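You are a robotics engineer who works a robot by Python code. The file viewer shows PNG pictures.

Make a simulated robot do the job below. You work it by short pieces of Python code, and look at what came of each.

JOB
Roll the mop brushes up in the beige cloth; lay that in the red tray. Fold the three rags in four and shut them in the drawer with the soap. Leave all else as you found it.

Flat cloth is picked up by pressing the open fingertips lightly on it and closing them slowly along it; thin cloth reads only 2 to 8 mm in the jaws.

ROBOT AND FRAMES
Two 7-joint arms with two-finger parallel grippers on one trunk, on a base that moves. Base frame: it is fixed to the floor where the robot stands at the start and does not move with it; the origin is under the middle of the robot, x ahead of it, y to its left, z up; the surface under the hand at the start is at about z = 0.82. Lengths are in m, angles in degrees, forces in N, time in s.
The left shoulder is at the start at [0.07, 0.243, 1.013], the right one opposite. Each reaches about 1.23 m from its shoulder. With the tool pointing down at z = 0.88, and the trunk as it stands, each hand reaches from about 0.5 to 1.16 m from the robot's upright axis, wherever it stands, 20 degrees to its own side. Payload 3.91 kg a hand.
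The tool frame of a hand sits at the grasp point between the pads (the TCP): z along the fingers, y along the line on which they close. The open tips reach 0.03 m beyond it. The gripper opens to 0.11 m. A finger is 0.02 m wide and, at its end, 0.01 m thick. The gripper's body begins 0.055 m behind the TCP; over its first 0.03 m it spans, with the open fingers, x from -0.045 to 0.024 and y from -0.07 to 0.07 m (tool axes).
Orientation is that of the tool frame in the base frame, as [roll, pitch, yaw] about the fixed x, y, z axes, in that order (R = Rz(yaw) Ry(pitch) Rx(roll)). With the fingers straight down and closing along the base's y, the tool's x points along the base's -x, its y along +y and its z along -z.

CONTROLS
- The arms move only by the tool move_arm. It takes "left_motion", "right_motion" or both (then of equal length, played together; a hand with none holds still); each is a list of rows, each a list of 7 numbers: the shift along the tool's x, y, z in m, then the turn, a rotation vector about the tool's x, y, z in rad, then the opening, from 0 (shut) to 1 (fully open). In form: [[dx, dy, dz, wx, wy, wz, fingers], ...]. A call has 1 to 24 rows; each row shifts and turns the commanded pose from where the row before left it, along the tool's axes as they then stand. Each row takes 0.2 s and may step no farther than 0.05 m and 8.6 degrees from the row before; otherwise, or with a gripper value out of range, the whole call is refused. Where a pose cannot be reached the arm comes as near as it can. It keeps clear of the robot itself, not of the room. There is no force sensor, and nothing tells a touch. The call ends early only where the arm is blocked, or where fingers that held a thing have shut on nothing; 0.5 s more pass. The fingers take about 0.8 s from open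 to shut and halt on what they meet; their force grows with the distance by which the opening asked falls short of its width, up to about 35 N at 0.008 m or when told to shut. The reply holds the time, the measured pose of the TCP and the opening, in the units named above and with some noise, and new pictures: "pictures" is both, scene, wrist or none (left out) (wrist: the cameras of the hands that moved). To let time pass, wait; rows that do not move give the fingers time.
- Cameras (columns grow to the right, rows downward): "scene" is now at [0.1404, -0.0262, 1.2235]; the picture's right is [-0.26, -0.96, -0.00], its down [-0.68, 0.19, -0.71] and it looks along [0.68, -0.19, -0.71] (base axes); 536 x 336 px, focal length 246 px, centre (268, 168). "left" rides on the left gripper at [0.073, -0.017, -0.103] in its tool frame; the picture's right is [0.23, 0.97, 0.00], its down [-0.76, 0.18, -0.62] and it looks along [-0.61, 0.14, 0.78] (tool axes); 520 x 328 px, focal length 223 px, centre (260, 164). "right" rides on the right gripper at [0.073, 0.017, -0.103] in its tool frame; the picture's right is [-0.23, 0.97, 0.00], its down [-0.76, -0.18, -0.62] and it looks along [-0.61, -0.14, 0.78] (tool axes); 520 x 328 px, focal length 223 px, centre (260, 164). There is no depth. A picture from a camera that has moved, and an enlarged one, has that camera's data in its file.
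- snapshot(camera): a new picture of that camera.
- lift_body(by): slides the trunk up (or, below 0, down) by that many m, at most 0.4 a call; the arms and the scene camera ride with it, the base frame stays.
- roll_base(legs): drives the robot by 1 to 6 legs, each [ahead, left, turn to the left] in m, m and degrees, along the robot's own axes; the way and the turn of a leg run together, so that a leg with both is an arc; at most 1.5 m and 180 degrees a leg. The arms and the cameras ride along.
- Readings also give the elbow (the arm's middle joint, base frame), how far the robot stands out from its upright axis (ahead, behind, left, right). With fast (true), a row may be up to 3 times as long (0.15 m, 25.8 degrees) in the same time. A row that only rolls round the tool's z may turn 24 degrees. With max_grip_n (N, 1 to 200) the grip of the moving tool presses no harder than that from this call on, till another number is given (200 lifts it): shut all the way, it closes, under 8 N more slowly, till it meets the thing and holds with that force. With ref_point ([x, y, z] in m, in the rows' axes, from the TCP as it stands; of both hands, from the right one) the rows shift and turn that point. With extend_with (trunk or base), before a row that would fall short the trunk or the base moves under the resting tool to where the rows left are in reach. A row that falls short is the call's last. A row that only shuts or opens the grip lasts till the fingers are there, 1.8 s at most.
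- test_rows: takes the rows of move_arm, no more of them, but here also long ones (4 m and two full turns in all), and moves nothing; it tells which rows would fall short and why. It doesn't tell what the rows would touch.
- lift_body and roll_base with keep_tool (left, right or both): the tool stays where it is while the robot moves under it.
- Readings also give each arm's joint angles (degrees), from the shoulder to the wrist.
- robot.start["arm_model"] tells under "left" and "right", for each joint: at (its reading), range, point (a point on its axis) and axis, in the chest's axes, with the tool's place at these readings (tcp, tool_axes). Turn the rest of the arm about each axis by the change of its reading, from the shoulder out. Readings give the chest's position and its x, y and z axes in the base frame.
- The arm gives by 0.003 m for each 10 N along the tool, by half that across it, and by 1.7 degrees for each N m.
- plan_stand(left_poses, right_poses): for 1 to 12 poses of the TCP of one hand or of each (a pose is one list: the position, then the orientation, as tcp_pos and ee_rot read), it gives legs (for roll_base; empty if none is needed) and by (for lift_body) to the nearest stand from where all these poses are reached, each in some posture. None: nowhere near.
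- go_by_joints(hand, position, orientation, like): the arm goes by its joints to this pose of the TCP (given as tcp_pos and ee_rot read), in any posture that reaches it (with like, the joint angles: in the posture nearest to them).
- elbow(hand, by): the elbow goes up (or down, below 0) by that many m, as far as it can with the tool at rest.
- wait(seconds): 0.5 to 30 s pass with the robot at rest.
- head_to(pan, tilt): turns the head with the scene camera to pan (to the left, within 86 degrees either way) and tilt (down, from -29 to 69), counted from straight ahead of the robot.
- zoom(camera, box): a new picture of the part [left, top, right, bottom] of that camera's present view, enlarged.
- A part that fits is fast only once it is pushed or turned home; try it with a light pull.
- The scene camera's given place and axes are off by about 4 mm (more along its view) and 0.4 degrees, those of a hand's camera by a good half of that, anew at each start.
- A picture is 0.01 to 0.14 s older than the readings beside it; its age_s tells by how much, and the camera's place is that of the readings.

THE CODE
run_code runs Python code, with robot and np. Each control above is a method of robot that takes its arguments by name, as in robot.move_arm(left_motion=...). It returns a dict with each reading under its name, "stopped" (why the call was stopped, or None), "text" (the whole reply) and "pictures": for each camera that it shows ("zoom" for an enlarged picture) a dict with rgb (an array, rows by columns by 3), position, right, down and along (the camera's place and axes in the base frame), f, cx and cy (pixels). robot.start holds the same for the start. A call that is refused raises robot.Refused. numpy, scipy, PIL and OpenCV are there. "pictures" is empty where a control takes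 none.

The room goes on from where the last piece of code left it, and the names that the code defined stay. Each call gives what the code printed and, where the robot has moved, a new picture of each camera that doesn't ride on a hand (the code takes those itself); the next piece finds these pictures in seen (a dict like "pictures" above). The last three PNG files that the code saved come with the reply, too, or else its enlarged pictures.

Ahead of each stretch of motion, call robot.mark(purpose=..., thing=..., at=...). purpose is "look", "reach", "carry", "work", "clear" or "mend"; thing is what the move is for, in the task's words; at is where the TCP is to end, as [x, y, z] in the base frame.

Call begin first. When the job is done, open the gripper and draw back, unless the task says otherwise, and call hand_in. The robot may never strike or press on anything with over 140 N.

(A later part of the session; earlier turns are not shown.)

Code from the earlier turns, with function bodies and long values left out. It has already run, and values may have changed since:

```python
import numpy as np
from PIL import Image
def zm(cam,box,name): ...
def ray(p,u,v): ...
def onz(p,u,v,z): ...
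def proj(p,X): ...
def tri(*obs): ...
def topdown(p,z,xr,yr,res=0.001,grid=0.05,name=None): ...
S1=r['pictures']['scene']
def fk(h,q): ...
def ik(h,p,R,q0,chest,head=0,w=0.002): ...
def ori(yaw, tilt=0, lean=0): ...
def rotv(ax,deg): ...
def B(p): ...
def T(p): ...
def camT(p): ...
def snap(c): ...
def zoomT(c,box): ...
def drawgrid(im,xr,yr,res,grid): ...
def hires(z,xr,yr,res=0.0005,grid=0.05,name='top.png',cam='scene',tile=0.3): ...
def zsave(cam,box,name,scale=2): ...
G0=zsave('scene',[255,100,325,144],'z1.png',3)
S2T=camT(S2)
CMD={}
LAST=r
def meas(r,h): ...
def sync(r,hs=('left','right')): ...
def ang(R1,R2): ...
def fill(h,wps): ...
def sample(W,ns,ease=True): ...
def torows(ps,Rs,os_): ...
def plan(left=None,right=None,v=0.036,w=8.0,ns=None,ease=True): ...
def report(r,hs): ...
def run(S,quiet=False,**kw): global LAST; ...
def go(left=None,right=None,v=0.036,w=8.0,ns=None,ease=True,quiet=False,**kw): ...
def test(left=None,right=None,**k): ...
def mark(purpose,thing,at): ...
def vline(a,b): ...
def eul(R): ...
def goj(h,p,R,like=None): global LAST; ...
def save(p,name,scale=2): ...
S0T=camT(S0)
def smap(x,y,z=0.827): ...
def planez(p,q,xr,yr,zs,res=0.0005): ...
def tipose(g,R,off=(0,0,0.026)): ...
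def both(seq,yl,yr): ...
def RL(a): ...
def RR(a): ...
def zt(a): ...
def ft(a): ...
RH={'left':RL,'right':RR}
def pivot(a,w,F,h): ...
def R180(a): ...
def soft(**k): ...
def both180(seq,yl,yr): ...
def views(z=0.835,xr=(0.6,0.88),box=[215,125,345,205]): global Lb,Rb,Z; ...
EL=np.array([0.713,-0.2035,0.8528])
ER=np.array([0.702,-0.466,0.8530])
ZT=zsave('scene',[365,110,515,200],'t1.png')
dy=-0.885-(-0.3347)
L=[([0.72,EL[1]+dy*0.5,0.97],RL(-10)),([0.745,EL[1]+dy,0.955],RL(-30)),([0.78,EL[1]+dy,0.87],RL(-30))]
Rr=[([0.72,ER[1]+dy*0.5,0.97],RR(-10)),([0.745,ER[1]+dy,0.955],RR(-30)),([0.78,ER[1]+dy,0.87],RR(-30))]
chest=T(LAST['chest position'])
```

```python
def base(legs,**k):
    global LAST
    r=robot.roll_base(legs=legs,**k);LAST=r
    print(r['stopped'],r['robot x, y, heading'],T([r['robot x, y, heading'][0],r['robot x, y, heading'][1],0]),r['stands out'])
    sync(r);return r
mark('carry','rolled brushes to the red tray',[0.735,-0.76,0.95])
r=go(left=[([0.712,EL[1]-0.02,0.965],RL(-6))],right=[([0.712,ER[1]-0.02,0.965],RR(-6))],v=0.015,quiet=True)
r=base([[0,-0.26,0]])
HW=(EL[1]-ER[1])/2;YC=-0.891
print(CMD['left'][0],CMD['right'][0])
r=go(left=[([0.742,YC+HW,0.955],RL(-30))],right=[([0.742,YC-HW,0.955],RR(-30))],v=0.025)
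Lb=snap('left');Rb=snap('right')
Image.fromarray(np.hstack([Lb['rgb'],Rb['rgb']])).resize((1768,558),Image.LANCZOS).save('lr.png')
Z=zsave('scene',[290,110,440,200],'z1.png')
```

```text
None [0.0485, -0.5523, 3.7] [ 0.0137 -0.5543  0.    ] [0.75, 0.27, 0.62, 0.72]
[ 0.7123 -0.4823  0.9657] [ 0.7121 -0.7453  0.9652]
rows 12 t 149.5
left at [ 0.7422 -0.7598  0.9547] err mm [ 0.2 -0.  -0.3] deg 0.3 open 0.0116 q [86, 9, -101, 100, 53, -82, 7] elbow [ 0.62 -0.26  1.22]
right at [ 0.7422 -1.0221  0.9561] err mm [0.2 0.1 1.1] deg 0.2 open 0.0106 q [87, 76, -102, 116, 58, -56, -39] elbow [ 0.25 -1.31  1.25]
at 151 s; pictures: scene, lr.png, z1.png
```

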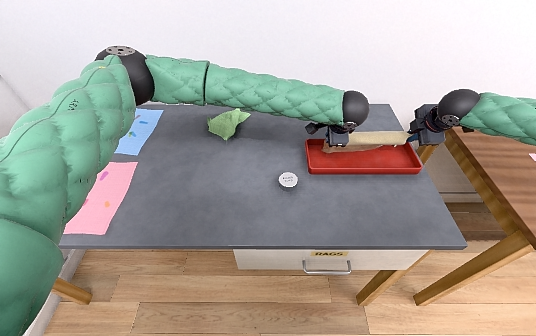

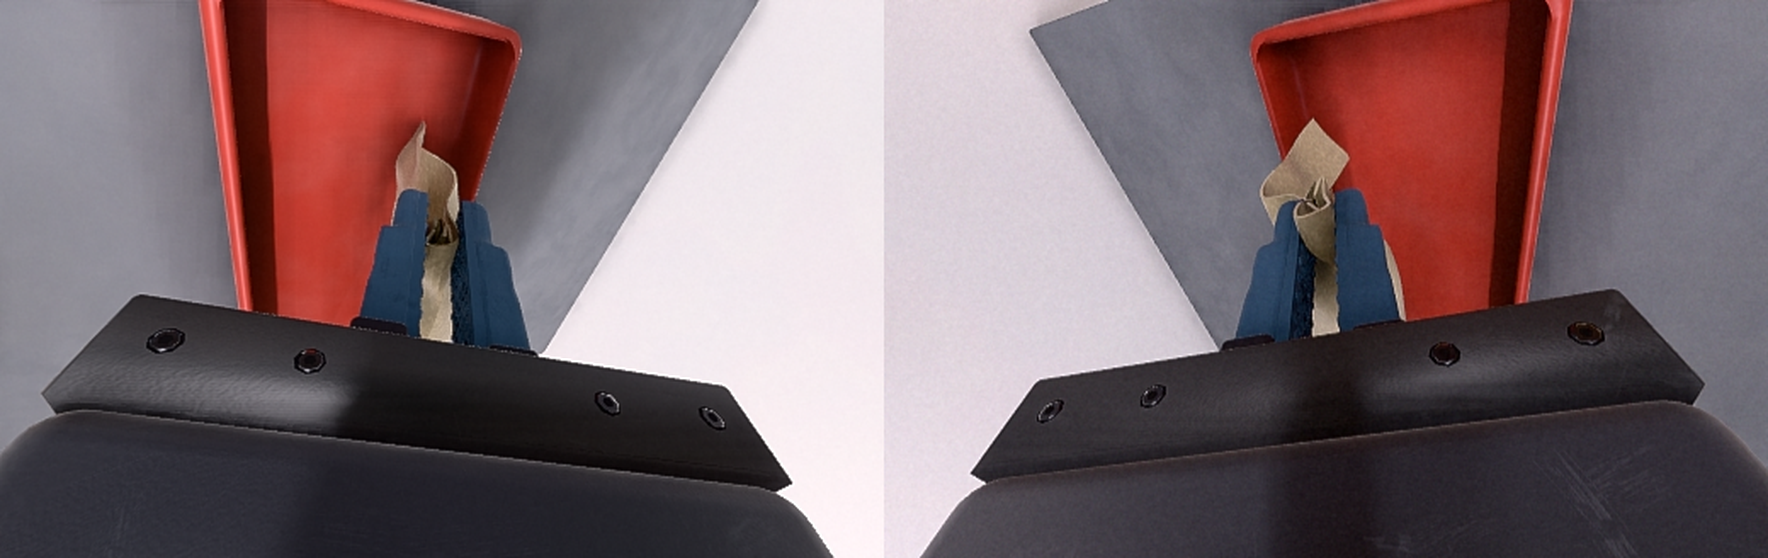

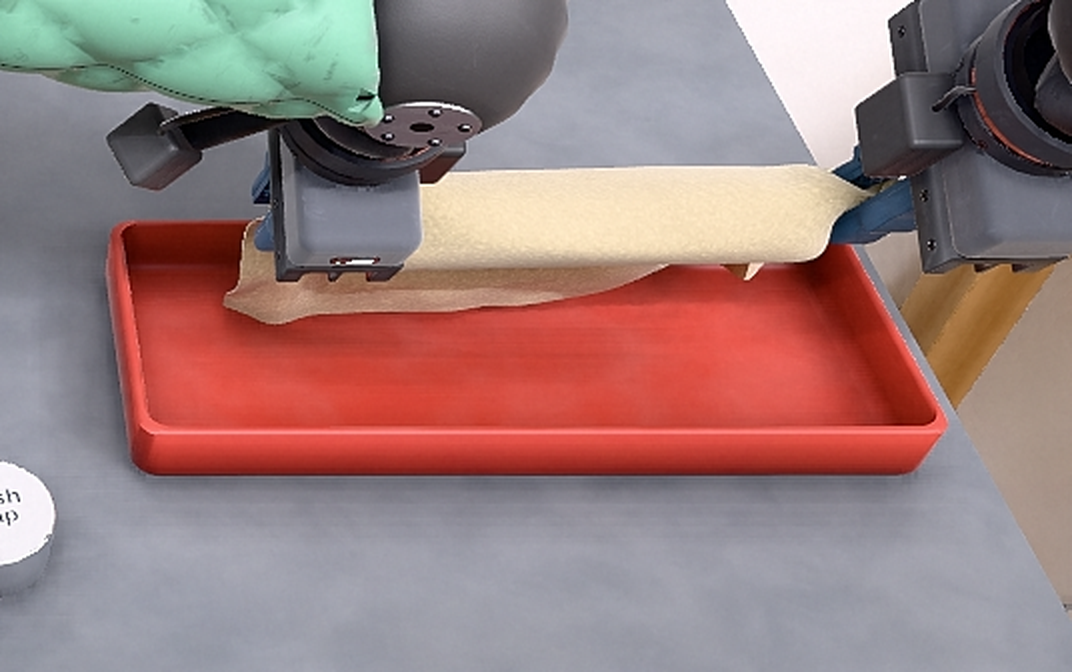

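```python
print(onz(Lb,521/1.7,36/1.7,0.85),onz(Lb,201/1.7,0,0.85),onz(Rb,(1251-884)/1.7,38/1.7,0.85),onz(Rb,(1571-884)/1.7,0,0.85))
print('tail',tri((Lb,421/1.7,122/1.7),(Z,224/2,300/2)))
def rollpose(seq,yc,hw):
    L=[];Rr=[]
    for x,z,a in seq:
        p=np.array([x,0,z])-zt(a)*0.018
        L.append((p+[0,yc+hw,0],RL(a)));Rr.append((p+[0,yc-hw,0],RR(a)))
    return L,Rr
L,Rr=rollpose([(0.712,0.915,-33),(0.716,0.889,-36),(0.752,0.873,-38),(0.785,0.862,-38)],YC,HW)
mark('carry','rolled brushes into the red tray',L[-1][0])
r=go(left=L,right=Rr,v=[0.018,0.012,0.012,0.012])
Lb=snap('left');Rb=snap('right')
Image.fromarray(np.hstack([Lb['rgb'],Rb['rgb']])).resize((1768,558),Image.LANCZOS).save('lr.png')
Z=zsave('scene',[290,110,440,200],'z1.png')
```

```text
[ 0.8367 -0.7023  0.85  ] [ 0.6877 -0.7131  0.85  ] [ 0.8359 -1.0785  0.85  ] [ 0.6879 -1.0692  0.85  ]
tail (array([ 0.7788, -0.7459,  0.8605]), [0.0012, 0.0012])
rows 13 t 153.6
left at [ 0.773  -0.7595  0.8762] err mm [-0.9  0.2  0. ] deg 0.2 open 0.0116 q [83, 7, -107, 95, 41, -77, 12] elbow [ 0.62 -0.28  1.18]
right at [ 0.7745 -1.0218  0.8769] err mm [0.5 0.4 0.7] deg 0.3 open 0.0106 q [80, 72, -105, 111, 41, -44, -27] elbow [ 0.28 -1.3   1.22]
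at 154 s; pictures: scene, lr.png, z1.png
```

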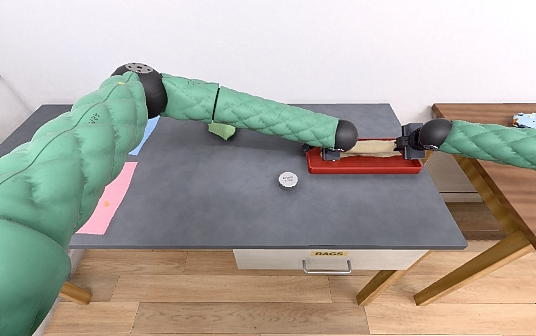

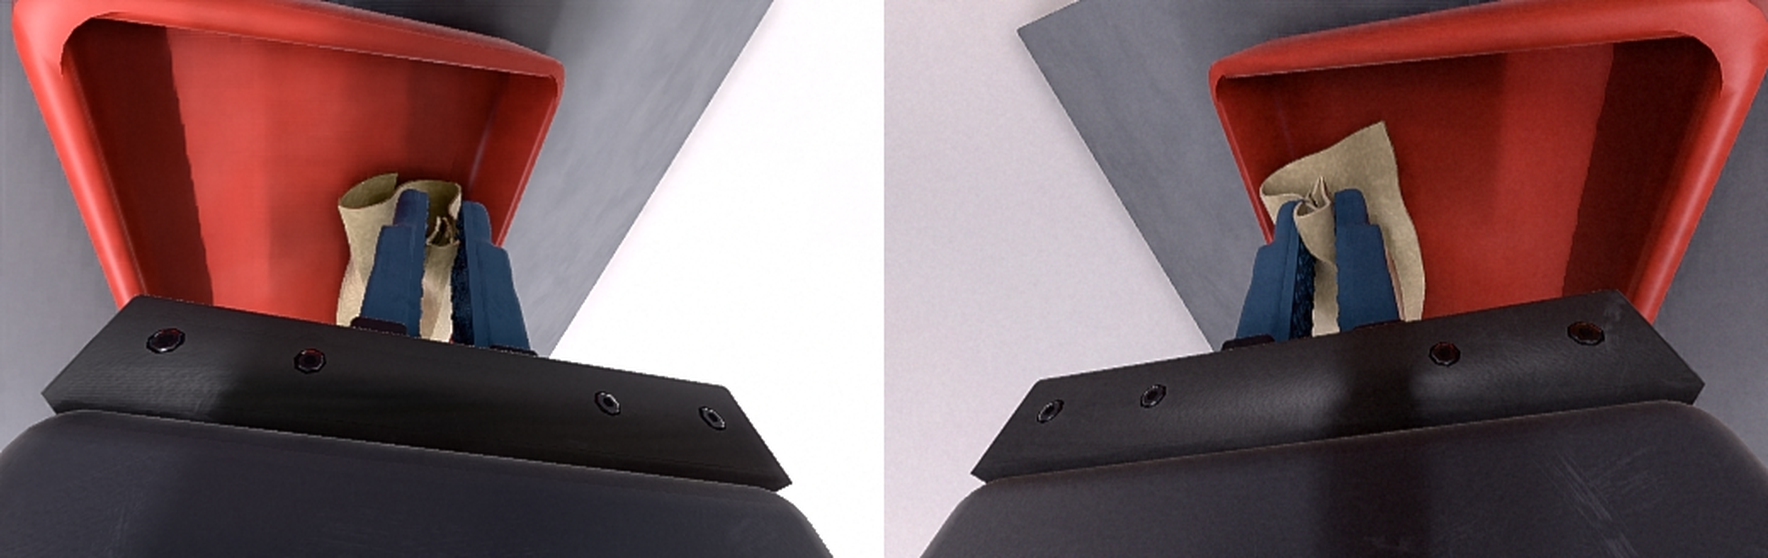

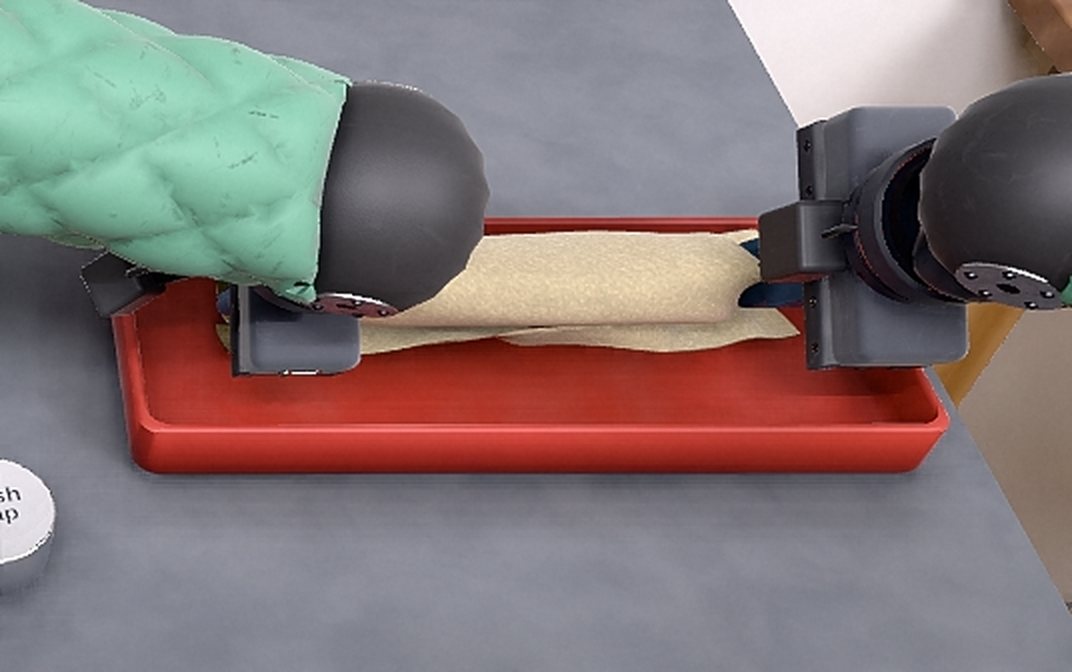

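```python
L,Rr=rollpose([(0.784,0.846,-38)],YC,HW)
mark('carry','rolled brushes into the red tray',L[-1][0])
r=go(left=L,right=Rr,v=0.007)
mark('clear','rolled brushes',[0.75,-0.72,0.95])
up=-ft(-38)*0.013
pl,pr=L[0][0]+up,Rr[0][0]+up
r=go(left=[(pl,None,0.038)],right=[(pr,None,0.038)],ns=[4],quiet=True,max_grip_n=200)
r=go(left=[(pl+[-0.004,0.02,0.008],),(pl+[-0.03,0.035,0.05],RL(-25)),(pl+[-0.04,0.06,0.09],RL(-10))],
     right=[(pr+[-0.004,-0.022,0.008],),(pr+[-0.03,-0.03,0.05],RR(-25)),(pr+[-0.04,-0.03,0.09],RR(-10))],v=[0.01,0.02,0.025])
Lb=snap('left');Rb=snap('right')
Image.fromarray(np.hstack([Lb['rgb'],Rb['rgb']])).resize((1768,558),Image.LANCZOS).save('lr.png')
Z=zsave('scene',[290,110,440,200],'z1.png')
```

```text
rows 3 t 154.5
left at [ 0.7729 -0.7595  0.8613] err mm [0.  0.2 1.1] deg 0.4 open 0.0113 q [82, 7, -108, 95, 40, -76, 12] elbow [ 0.61 -0.28  1.18]
right at [ 0.7729 -1.0218  0.8613] err mm [-0.1  0.4  1.1] deg 0.2 open 0.0106 q [79, 72, -105, 110, 39, -44, -26] elbow [ 0.28 -1.3   1.22]
rows 8 t 158.3
left at [ 0.7435 -0.6993  0.9582] err mm [0.3 0.5 0. ] deg 0.1 open 0.0378 q [86, 15, -97, 98, 74, -81, -4] elbow [ 0.61 -0.21  1.22]
right at [ 0.743  -1.0518  0.9587] err mm [-0.1  0.4  0.5] deg 0.4 open 0.0377 q [92, 72, -105, 108, 80, -69, -53] elbow [ 0.28 -1.3   1.26]
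at 158 s; pictures: scene, lr.png, z1.png
```

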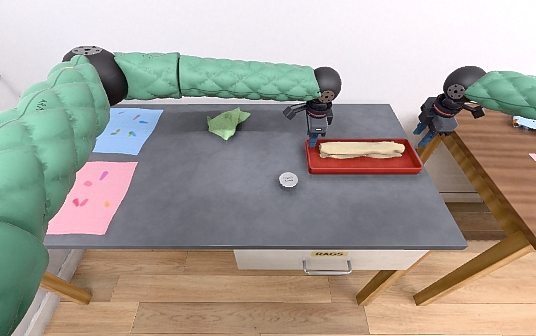

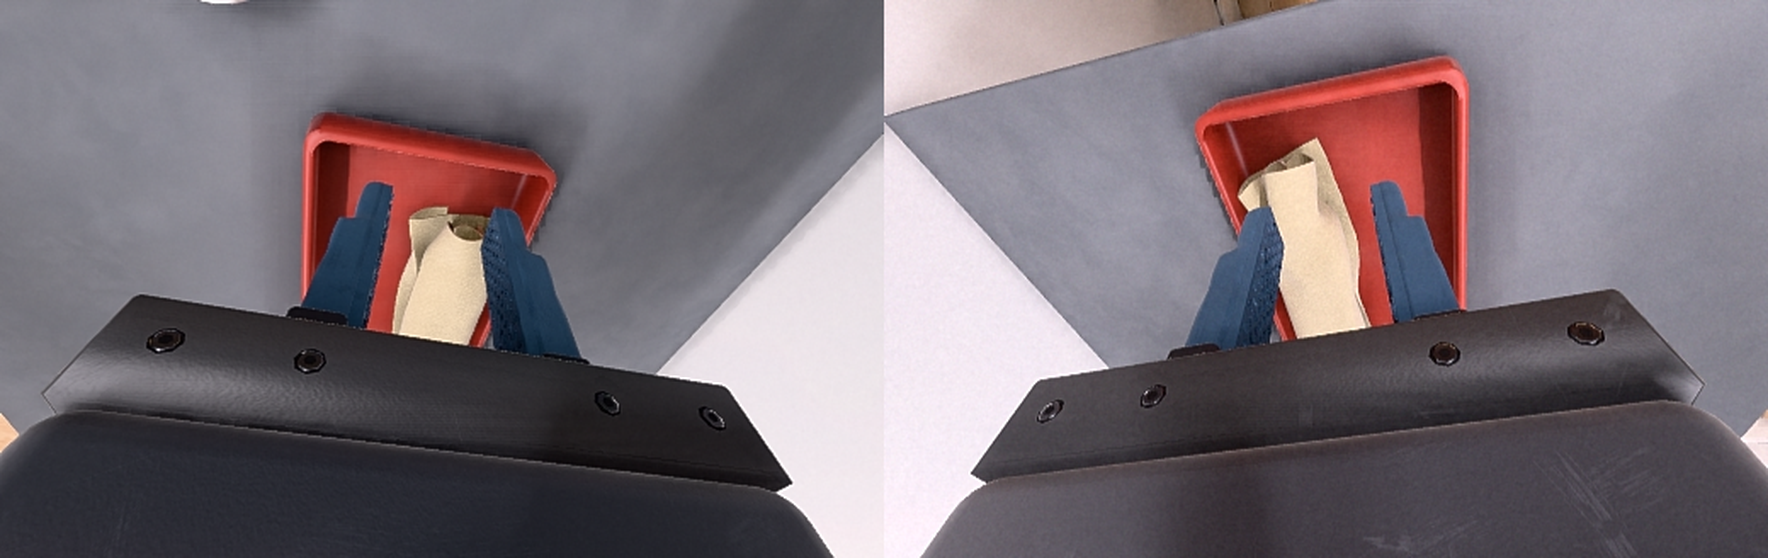

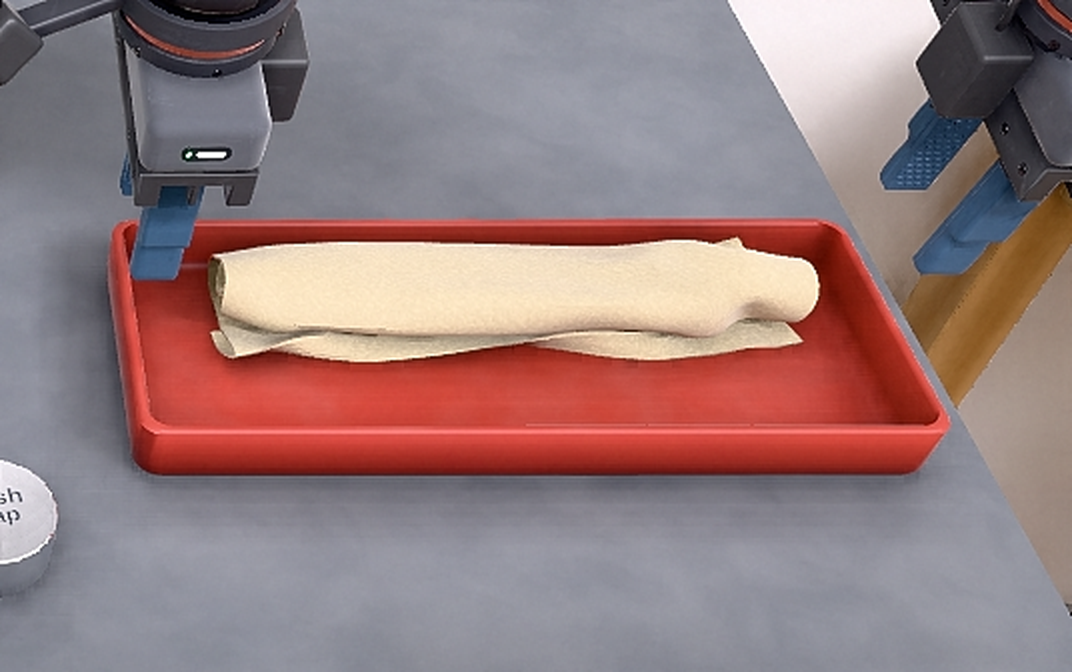

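```python
D1=zsave('scene',[220,225,450,300],'z1.png',3)
zsave('left',[200,95,330,200],'z2.png',2)
G1=zsave('scene',[195,102,265,146],'z3.png',2)
```

```text
at 158 s; pictures: z1.png, z2.png, z3.png
```

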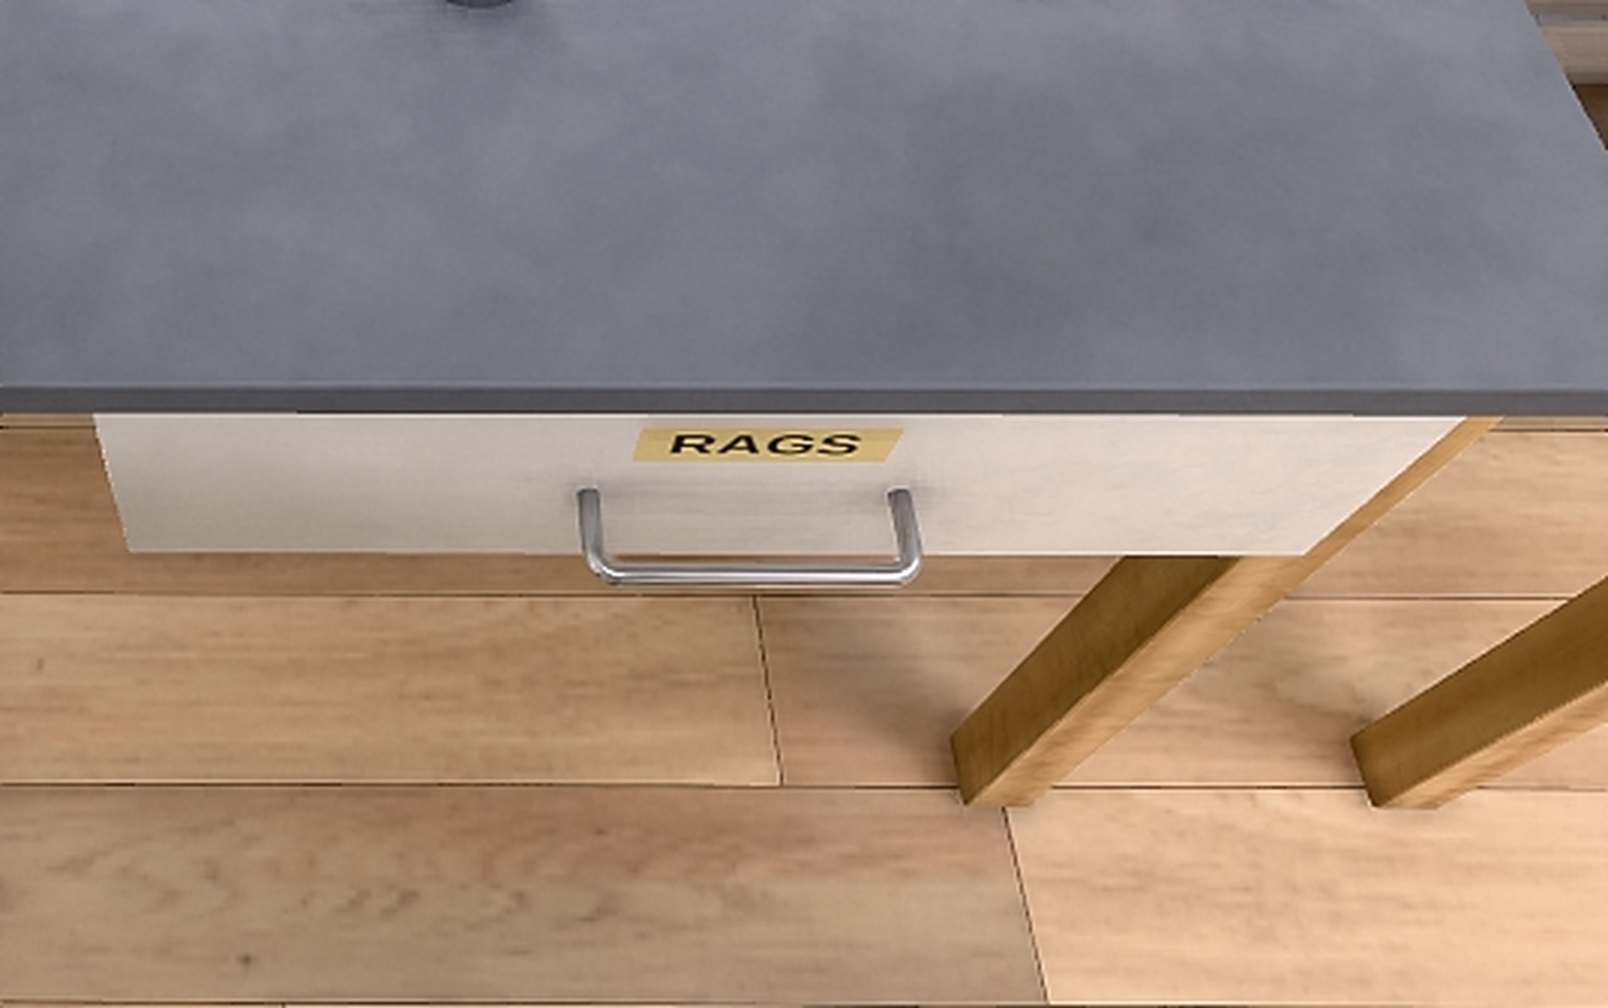

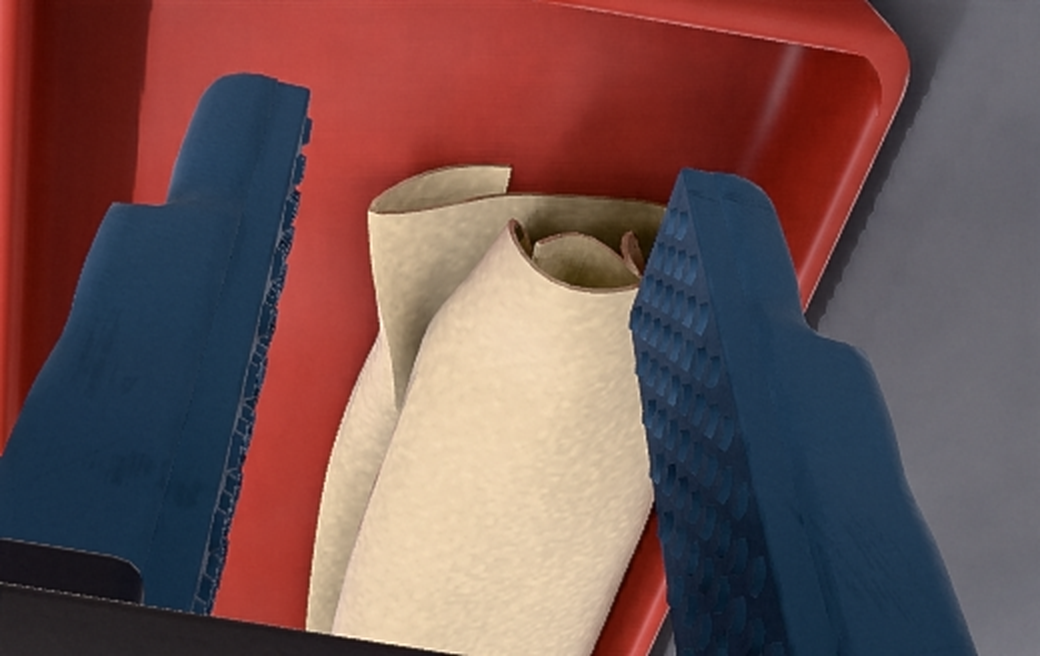

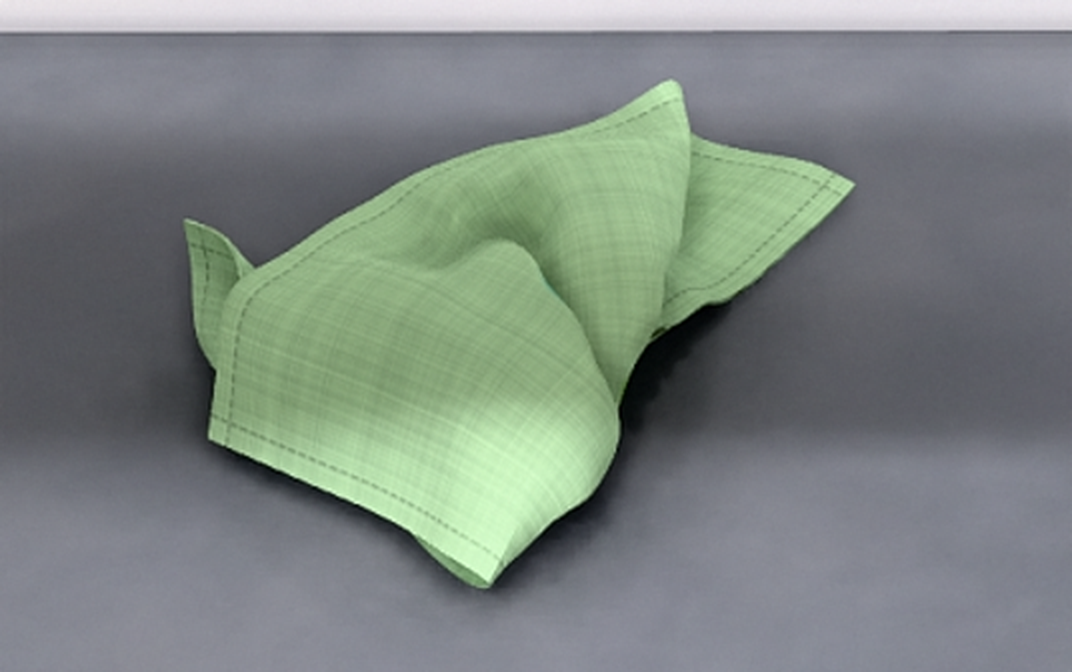

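```python
print('panel BL',tri((D1,130/3,551/3),(S2T,943/3,803/3),(S0T,1100/3,626/3)))
print('panel BR',tri((D1,1305/3,555/3),(S2T,1450/3,806/3),(S1T:=camT(S1),868/3,463/3)))
print('handle root L',tri((D1,587/3,493/3),(S2T,1160/3,778/3),(S0T,1313/3,524/3)))
print('handle root R',tri((D1,898/3,493/3),(S2T,1294/3,779/3),(S0T,1422/3,493/3)))
print('bar L',tri((D1,612/3,575/3),(S2T,1178/3,815/3),(S0T,1342/3,546/3)))
print('panel top',tri((S0T,1152/3,506/3),(S1T,636/3,597/3)))
GA=tri((G0,405/3,677/3),(G1,209/2,438/2));GB=tri((G0,340/3,348/3),(G1,185/2,219/2));GC=tri((G0,1005/3,142/3),(G1,673/2,81/2));GD=tri((G0,1265/3,297/3),(G1,854/2,185/2))
print(GA,GB,GC,GD,tri((G0,893/3,893/3),(G1,490/2,585/2)),tri((G0,850/3,380/3),(G1,505/2,240/2)),sep='\n')
qL=[86,50,-105,110,76,-76,-16];qR=qL
for bx,by in [(0.02,-0.35),(0.10,-0.35),(0.10,-0.42),(0.06,-0.38)]:
    ch=np.array([bx+0.01,by-0.005,1.262]);print(bx,by)
    for h,p in [('left',[0.61,0.172,0.853]),('right',[0.615,-0.085,0.853]),('left',[0.945,0.175,0.853]),('right',[0.93,-0.09,0.853])]:
        q,e,el=ik(h,p,RH[h](0),qL,ch);print('  ',h,q.round(0),round(e,3),el.round(2))
```

```text
panel BL (array([ 0.452 , -0.4541,  0.6167]), [0.0028, 0.0006, 0.0024])
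panel BR (array([ 0.4491, -1.0271,  0.6122]), [0.0005, 0.0016, 0.0015])
handle root L (array([ 0.4484, -0.6685,  0.6973]), [0.0014, 0.0013, 0.0003])
handle root R (array([ 0.4475, -0.8081,  0.6973]), [0.0006, 0.0011, 0.0006])
bar L (array([ 0.4149, -0.6764,  0.6935]), [0.0023, 0.0018, 0.0039])
panel top (array([ 0.531 , -0.5483,  0.683 ]), [0.0001, 0.0001])
(array([ 0.9257, -0.3147,  0.8255]), [0.0008, 0.0008])
(array([ 0.9856, -0.3034,  0.8517]), [0.0009, 0.0009])
(array([ 1.0565, -0.4291,  0.8463]), [0.0009, 0.0009])
(array([ 1.0423, -0.4797,  0.821 ]), [0.001, 0.001])
(array([ 0.8651, -0.3963,  0.8285]), [0.0011, 0.0011])
(array([ 0.965 , -0.3931,  0.8599]), [0.0008, 0.0008])
0.02 -0.35
   left [  84.   80. -109.  114.   78.  -68.  -53.] 0.0 [0.22 0.42 1.24]
   right [  78.    2. -101.   94.   77.  -79.    5.] 0.0 [ 0.62 -0.58  1.14]
   left [ 79.  48. -98.  63.  91. -73. -74.] 0.0 [0.47 0.27 1.19]
   right [ 77. -11. -97.  40.  86. -78. -38.] 0.0 [ 0.6  -0.45  1.15]
0.1 -0.35
   left [  82.   87. -110.  123.   74.  -68.  -51.] 0.0 [0.23 0.43 1.24]
   right [  76.    1. -102.  102.   74.  -81.   14.] 0.0 [ 0.7  -0.57  1.13]
   left [  81.   57. -101.   78.   89.  -71.  -67.] 0.0 [0.5  0.32 1.21]
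   right [ 78.  -4. -98.  60.  84. -78. -24.] 0.0 [ 0.7  -0.52  1.15]
0.1 -0.42
   left [  82.   91. -109.  118.   77.  -67.  -61.] 0.0 [0.19 0.36 1.25]
   right [  76.   -6. -102.   94.   75.  -81.   13.] 0.0 [ 0.69 -0.57  1.13]
   left [  80.   59. -101.   73.   90.  -71.  -75.] 0.0 [0.48 0.26 1.2 ]
   right [ 77. -13. -98.  49.  84. -78. -27.] 0.0 [ 0.68 -0.51  1.15]
0.06 -0.38
   left [  83.   85. -109.  116.   77.  -68.  -56.] 0.0 [0.21 0.4  1.24]
   right [  77.   -1. -101.   95.   76.  -80.    9.] 0.0 [ 0.66 -0.57  1.14]
   left [ 80.  53. -99.  69.  91. -72. -74.] 0.0 [0.48 0.27 1.2 ]
   right [ 77. -11. -97.  46.  85. -78. -32.] 0.0 [ 0.64 -0.49  1.15]
at 158 s; pictures: none, as the robot has not moved
```

```python
mark('reach','green rag',[0.97,-0.30,0.93])
r=base([[0.075,0.205,0]])
L=[([0.90,-0.36,0.96],RL(-3),0.04),([0.98,-0.30,0.93],RL(0),0.035)]
Rr=[([0.92,-0.66,0.96],ori(-120),0.04),([1.02,-0.485,0.92],ori(-160,0,0),0.035)]
test(left=L,right=Rr)
r=go(left=L,right=Rr)
Lb=snap('left');save(Lb,'lb.png');Rb=snap('right');save(Rb,'rb.png')
```

```text
None [0.1058, -0.3441, 3.8] [ 0.084  -0.3501  0.    ] [0.78, 0.27, 0.41, 0.84]
12 rows; every row is in reach
rows 12 t 163.1
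left at [ 0.9804 -0.2965  0.9292] err mm [ 0.4  3.5 -0.8] deg 0.4 open 0.0349 q [84, 25, -95, 80, 85, -81, -35] elbow [0.65 0.09 1.21]
right at [ 1.0206 -0.4818  0.9199] err mm [ 0.6  3.2 -0.1] deg 0.2 open 0.0346 q [87, 28, -101, 75, 90, -77, 27] elbow [ 0.65 -0.81  1.23]
at 163 s; pictures: scene, lb.png, rb.png
```

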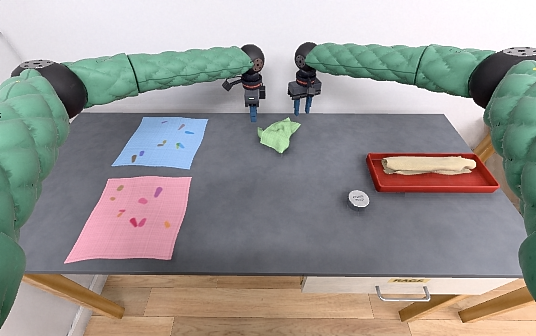

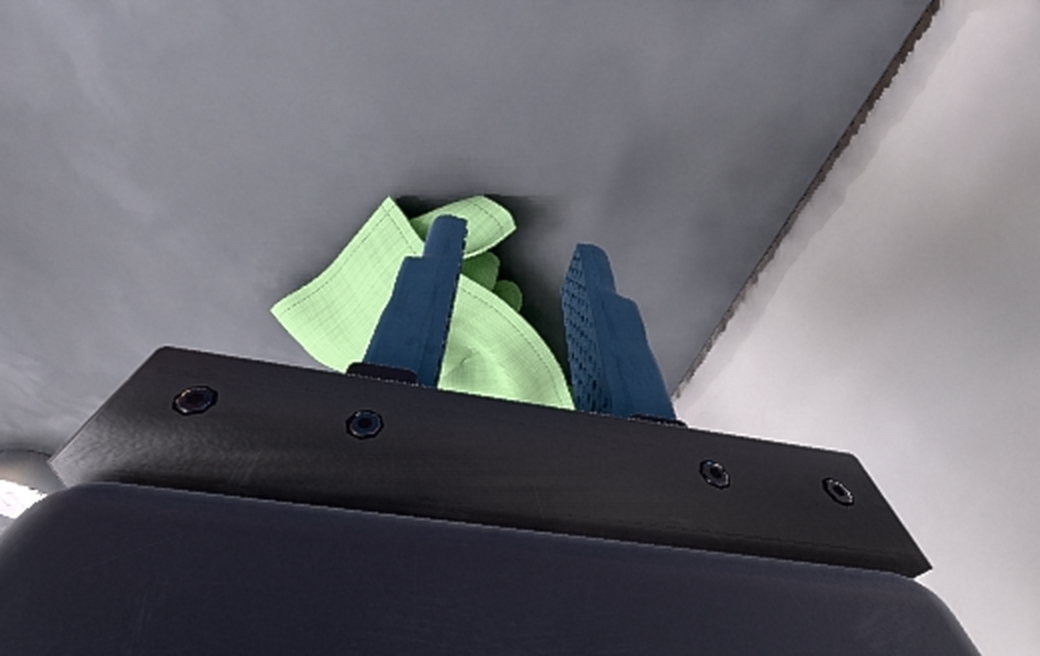

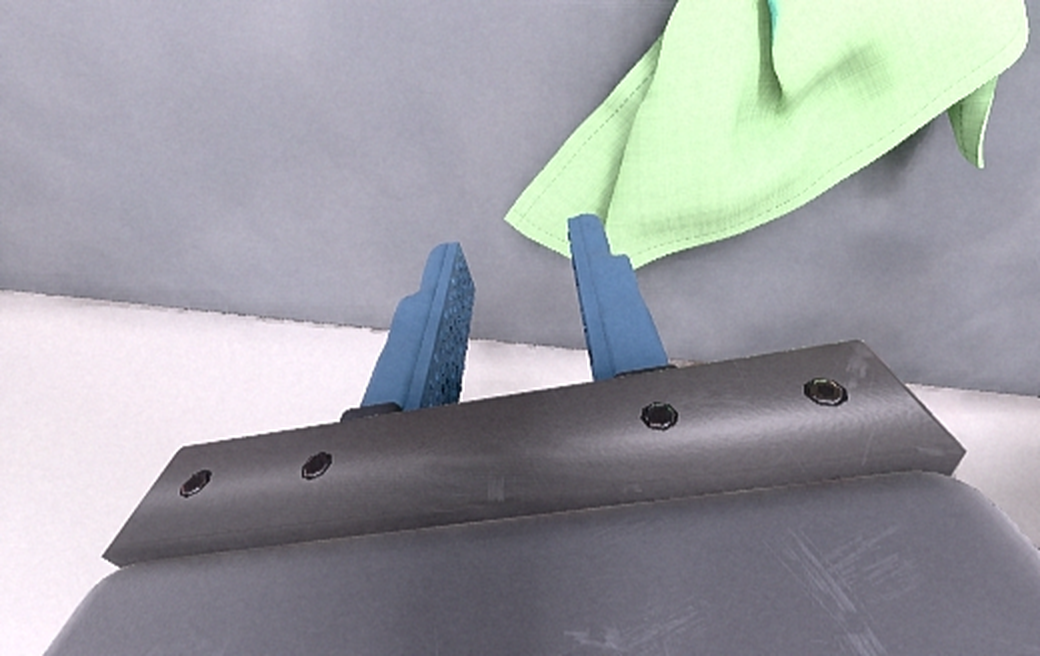

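```python
sync(r)
ZL=zsave('left',[125,80,305,200],'z1.png',2)
G2=zsave('scene',[245,112,315,156],'z2.png',3)
Rb=snap('right')
topdown(Rb,0.823,(0.92,1.12),(-0.53,-0.28),0.00025,0.02,'t1.png');
print(tri((Lb,515/2,229/2),(Rb,983/2,168/2),(G0,340/3,348/3)),tri((Lb,515/2,229/2),(Rb,983/2,168/2)),onz(Rb,504/2,219/2,0.822))
```

```text
(array([ 0.9822, -0.3073,  0.8534]), [0.0027, 0.0029, 0.0043]) (array([ 0.9818, -0.3103,  0.8522]), [0.001, 0.001]) [ 1.0393 -0.4875  0.822 ]
at 163 s; pictures: z1.png, z2.png, t1.png
```

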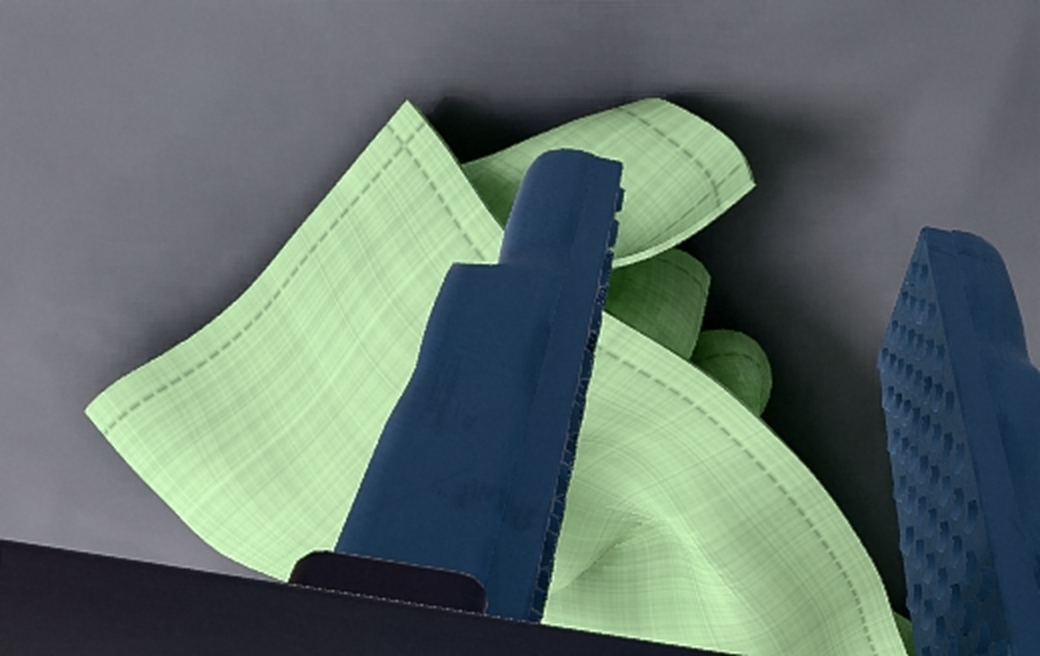

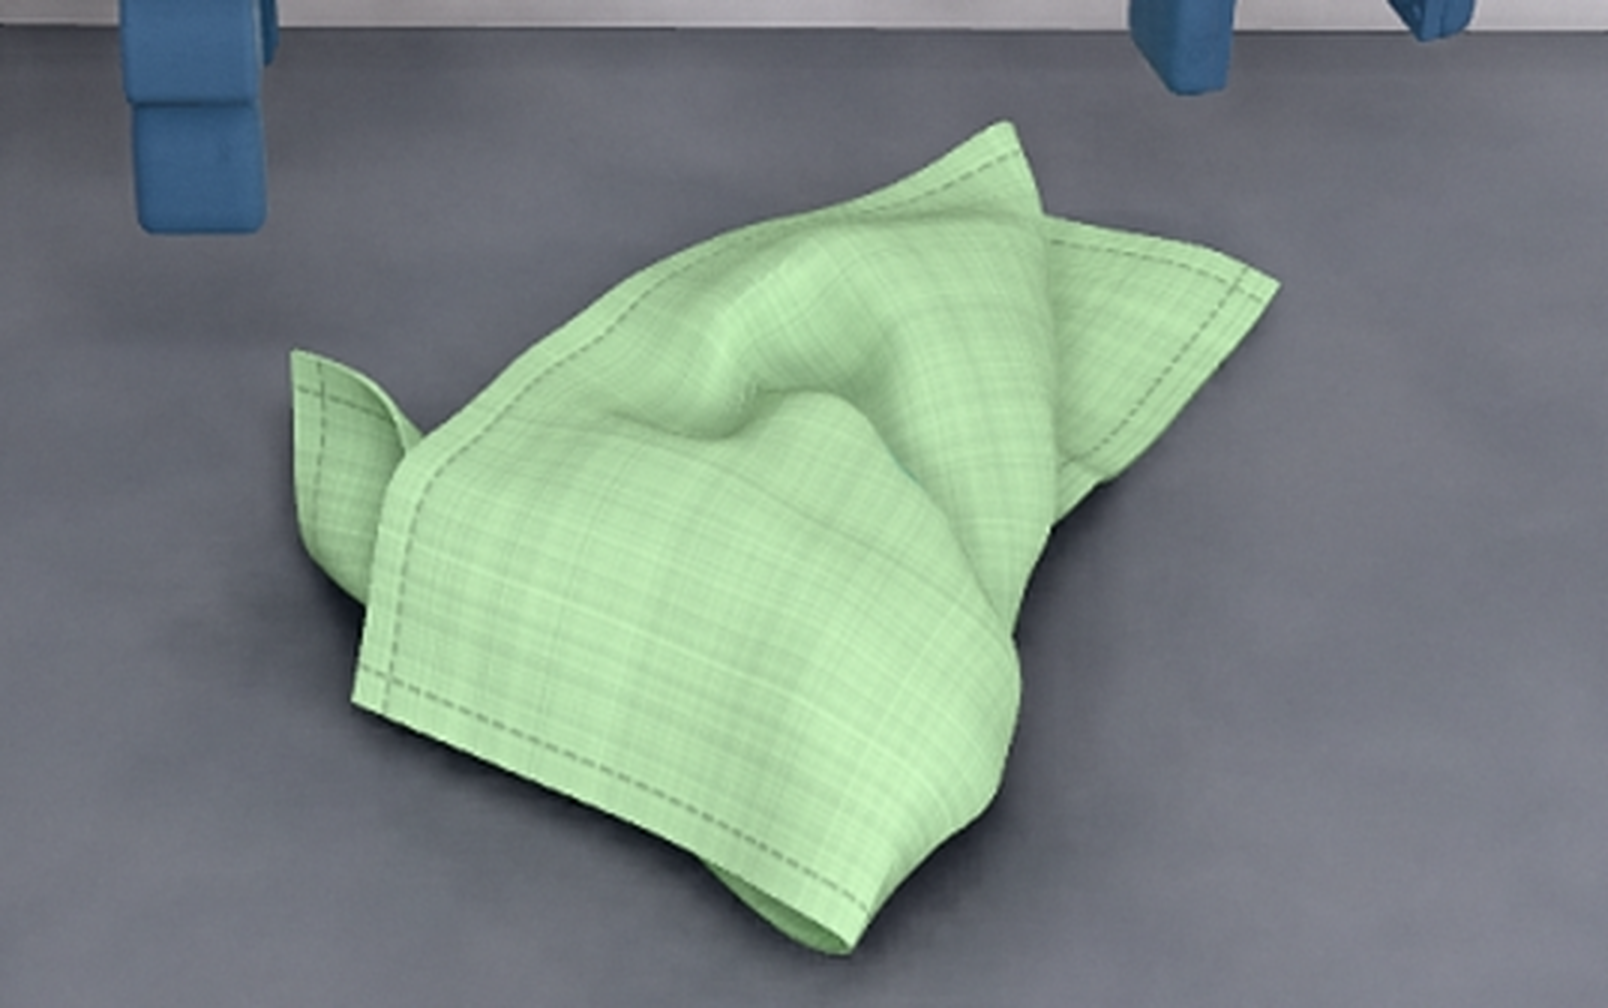

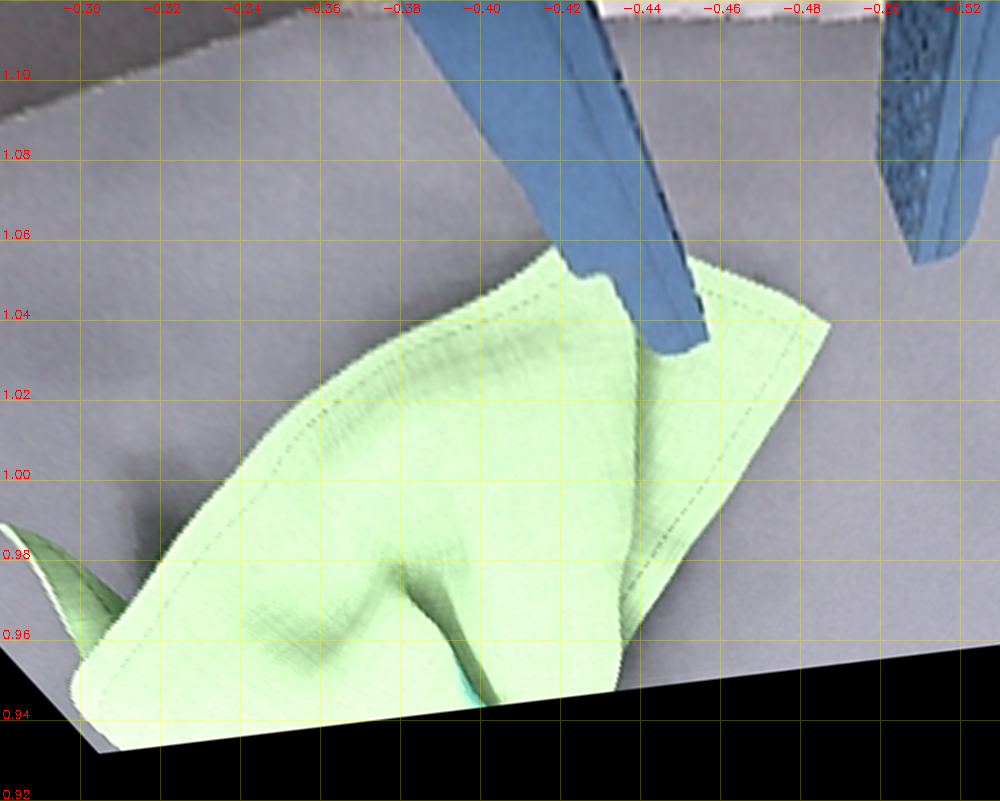

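```python
A=onz(ZL,408/2,100/2,0.8255);Am=onz(ZL,240/2,297/2,0.826);N=onz(ZL,85/2,410/2,0.8285)
print(A,Am,N,tri((ZL,408/2,100/2),(G2,352/3,701/3)))
eA=(Am-A);eA[2]=0;eA/=np.linalg.norm(eA);nA=np.array([eA[1],-eA[0],0]);print(eA,nA)
D=np.array([1.0393,-0.4875,0.822]);eD=np.array([0.995-1.0393,-0.461+0.4875,0]);eD/=np.linalg.norm(eD);nD=np.array([-eD[1],eD[0],0]);print(eD,nD)
yawA=np.degrees(np.arctan2(nA[1],nA[0]));yawD=np.degrees(np.arctan2(nD[1],nD[0]));print(yawA,yawD)
PL=A+eA*0.028-nA*0.004;PL[2]=0.8495
PR=D+eD*0.028-nD*0.005;PR[2]=0.8495
mark('reach','two corners of the green rag',PL+[0,0,0.04])
r=go(left=[(PL+[0,0,0.05],ori(yawA,0,-15),0.032)],right=[(PR+[0,0,0.04],ori(yawD,0,-15),0.032)],v=0.02)
Lb=snap('left');save(Lb,'lb.png');Rb=snap('right');save(Rb,'rb.png')
```

```text
[ 0.9208 -0.3203  0.8255] [ 0.8907 -0.3681  0.826 ] [ 0.8593 -0.4016  0.8285] (array([ 0.9216, -0.3163,  0.8311]), [0.0013, 0.0013])
[-0.5331 -0.8461  0.    ] [-0.8461  0.5331  0.    ]
[-0.8582  0.5134  0.    ] [-0.5134 -0.8582  0.    ]
147.78754535727467 -120.88761600611302
rows 8 t 166.0
left at [ 0.9099 -0.347   0.8995] err mm [ 0.6 -0.9  0. ] deg 0.4 open 0.0318 q [79, 28, -93, 95, 70, -70, 38] elbow [0.63 0.12 1.16]
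right at [ 1.0184 -0.469   0.89  ] err mm [ 0.5 -0.1  0.5] deg 0.3 open 0.0316 q [82, 32, -98, 79, 89, -62, -12] elbow [ 0.63 -0.85  1.2 ]
at 166 s; pictures: scene, lb.png, rb.png
```

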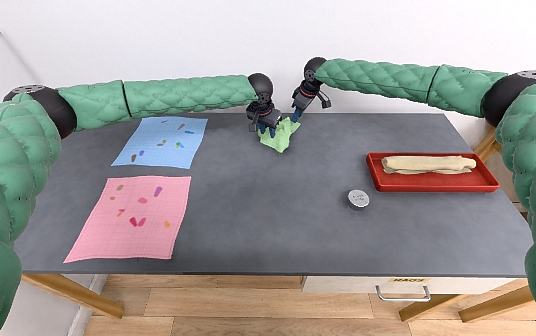

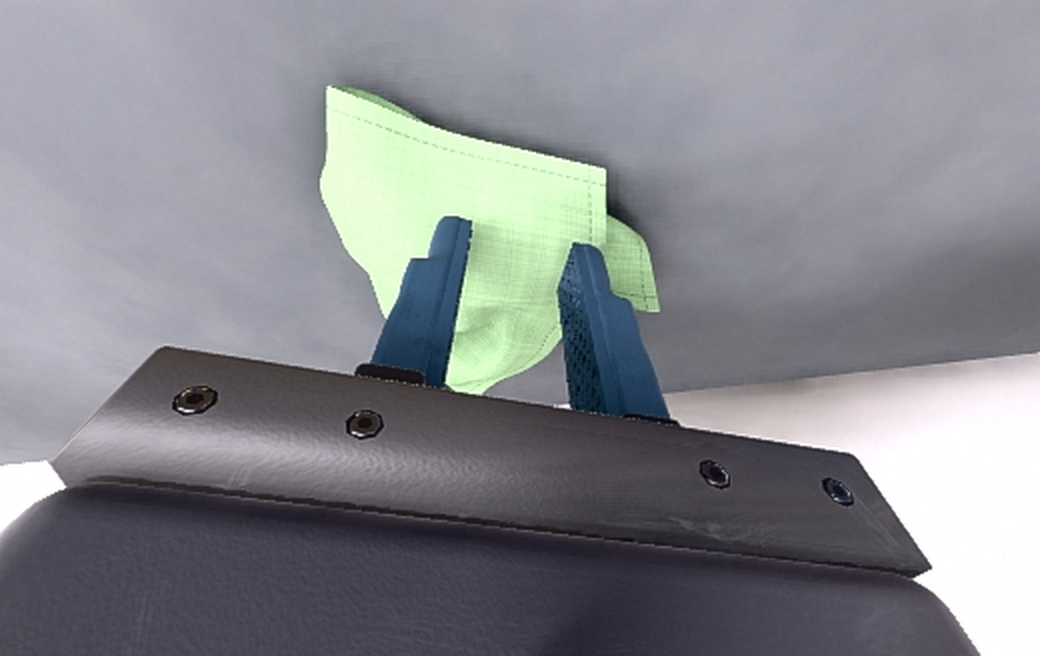

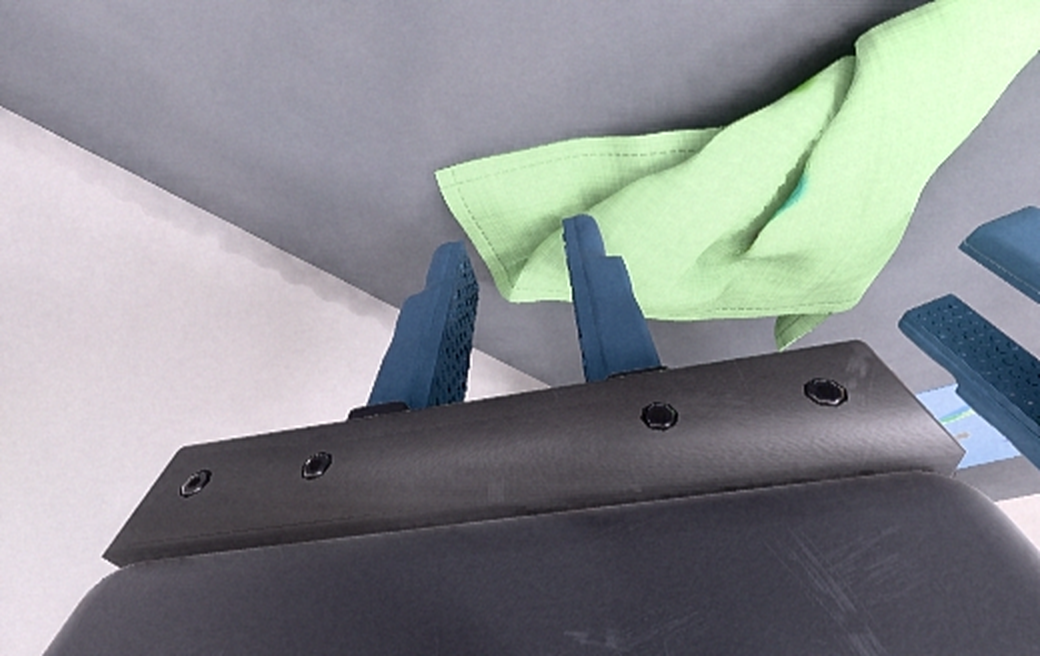

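```python
A2,e=tri((Lb,606/2,169/2),(ZL,408/2,100/2));print(A2,e,onz(Lb,606/2,169/2,0.826),onz(Lb,470/2,137/2,0.826),onz(Lb,606/2,169/2,0.822))
D2=onz(Rb,435/2,172/2,0.822);Dm=onz(Rb,580/2,139/2,0.822);print(D2,Dm)
A=onz(Lb,606/2,169/2,0.826)
PL=A+eA*0.027-nA*0.006;PL[2]=0.8492
PR=D2+eD*0.028-nD*0.005;PR[2]=0.8492
print(PL,PR)
mark('reach','two corners of the green rag',PL)
r=go(left=[(PL+[0,0,0.009],),(PL,)],right=[(PR+[0,0,0.009],),(PR,)],v=[0.014,0.005])
Lb=snap('left');save(Lb,'lb.png');Rb=snap('right');save(Rb,'rb.png')
```

```text
[ 0.9211 -0.3202  0.8261] [0.0003, 0.0003] [ 0.9213 -0.3205  0.826 ] [ 0.8933 -0.3655  0.826 ] [ 0.924  -0.3207  0.822 ]
[ 1.0389 -0.4877  0.822 ] [ 0.9926 -0.4593  0.822 ]
[ 0.912  -0.3465  0.8492] [ 1.0175 -0.4691  0.8492]
rows 5 t 167.3
left at [ 0.9127 -0.347   0.8532] err mm [ 0.7 -0.5  4. ] deg 0.1 open 0.0318 q [76, 28, -95, 93, 67, -67, 37] elbow [0.63 0.11 1.14]
right at [ 1.0171 -0.469   0.853 ] err mm [-0.4  0.1  3.8] deg 0.4 open 0.0316 q [80, 32, -98, 78, 87, -60, -13] elbow [ 0.63 -0.84  1.18]
at 167 s; pictures: scene, lb.png, rb.png
```

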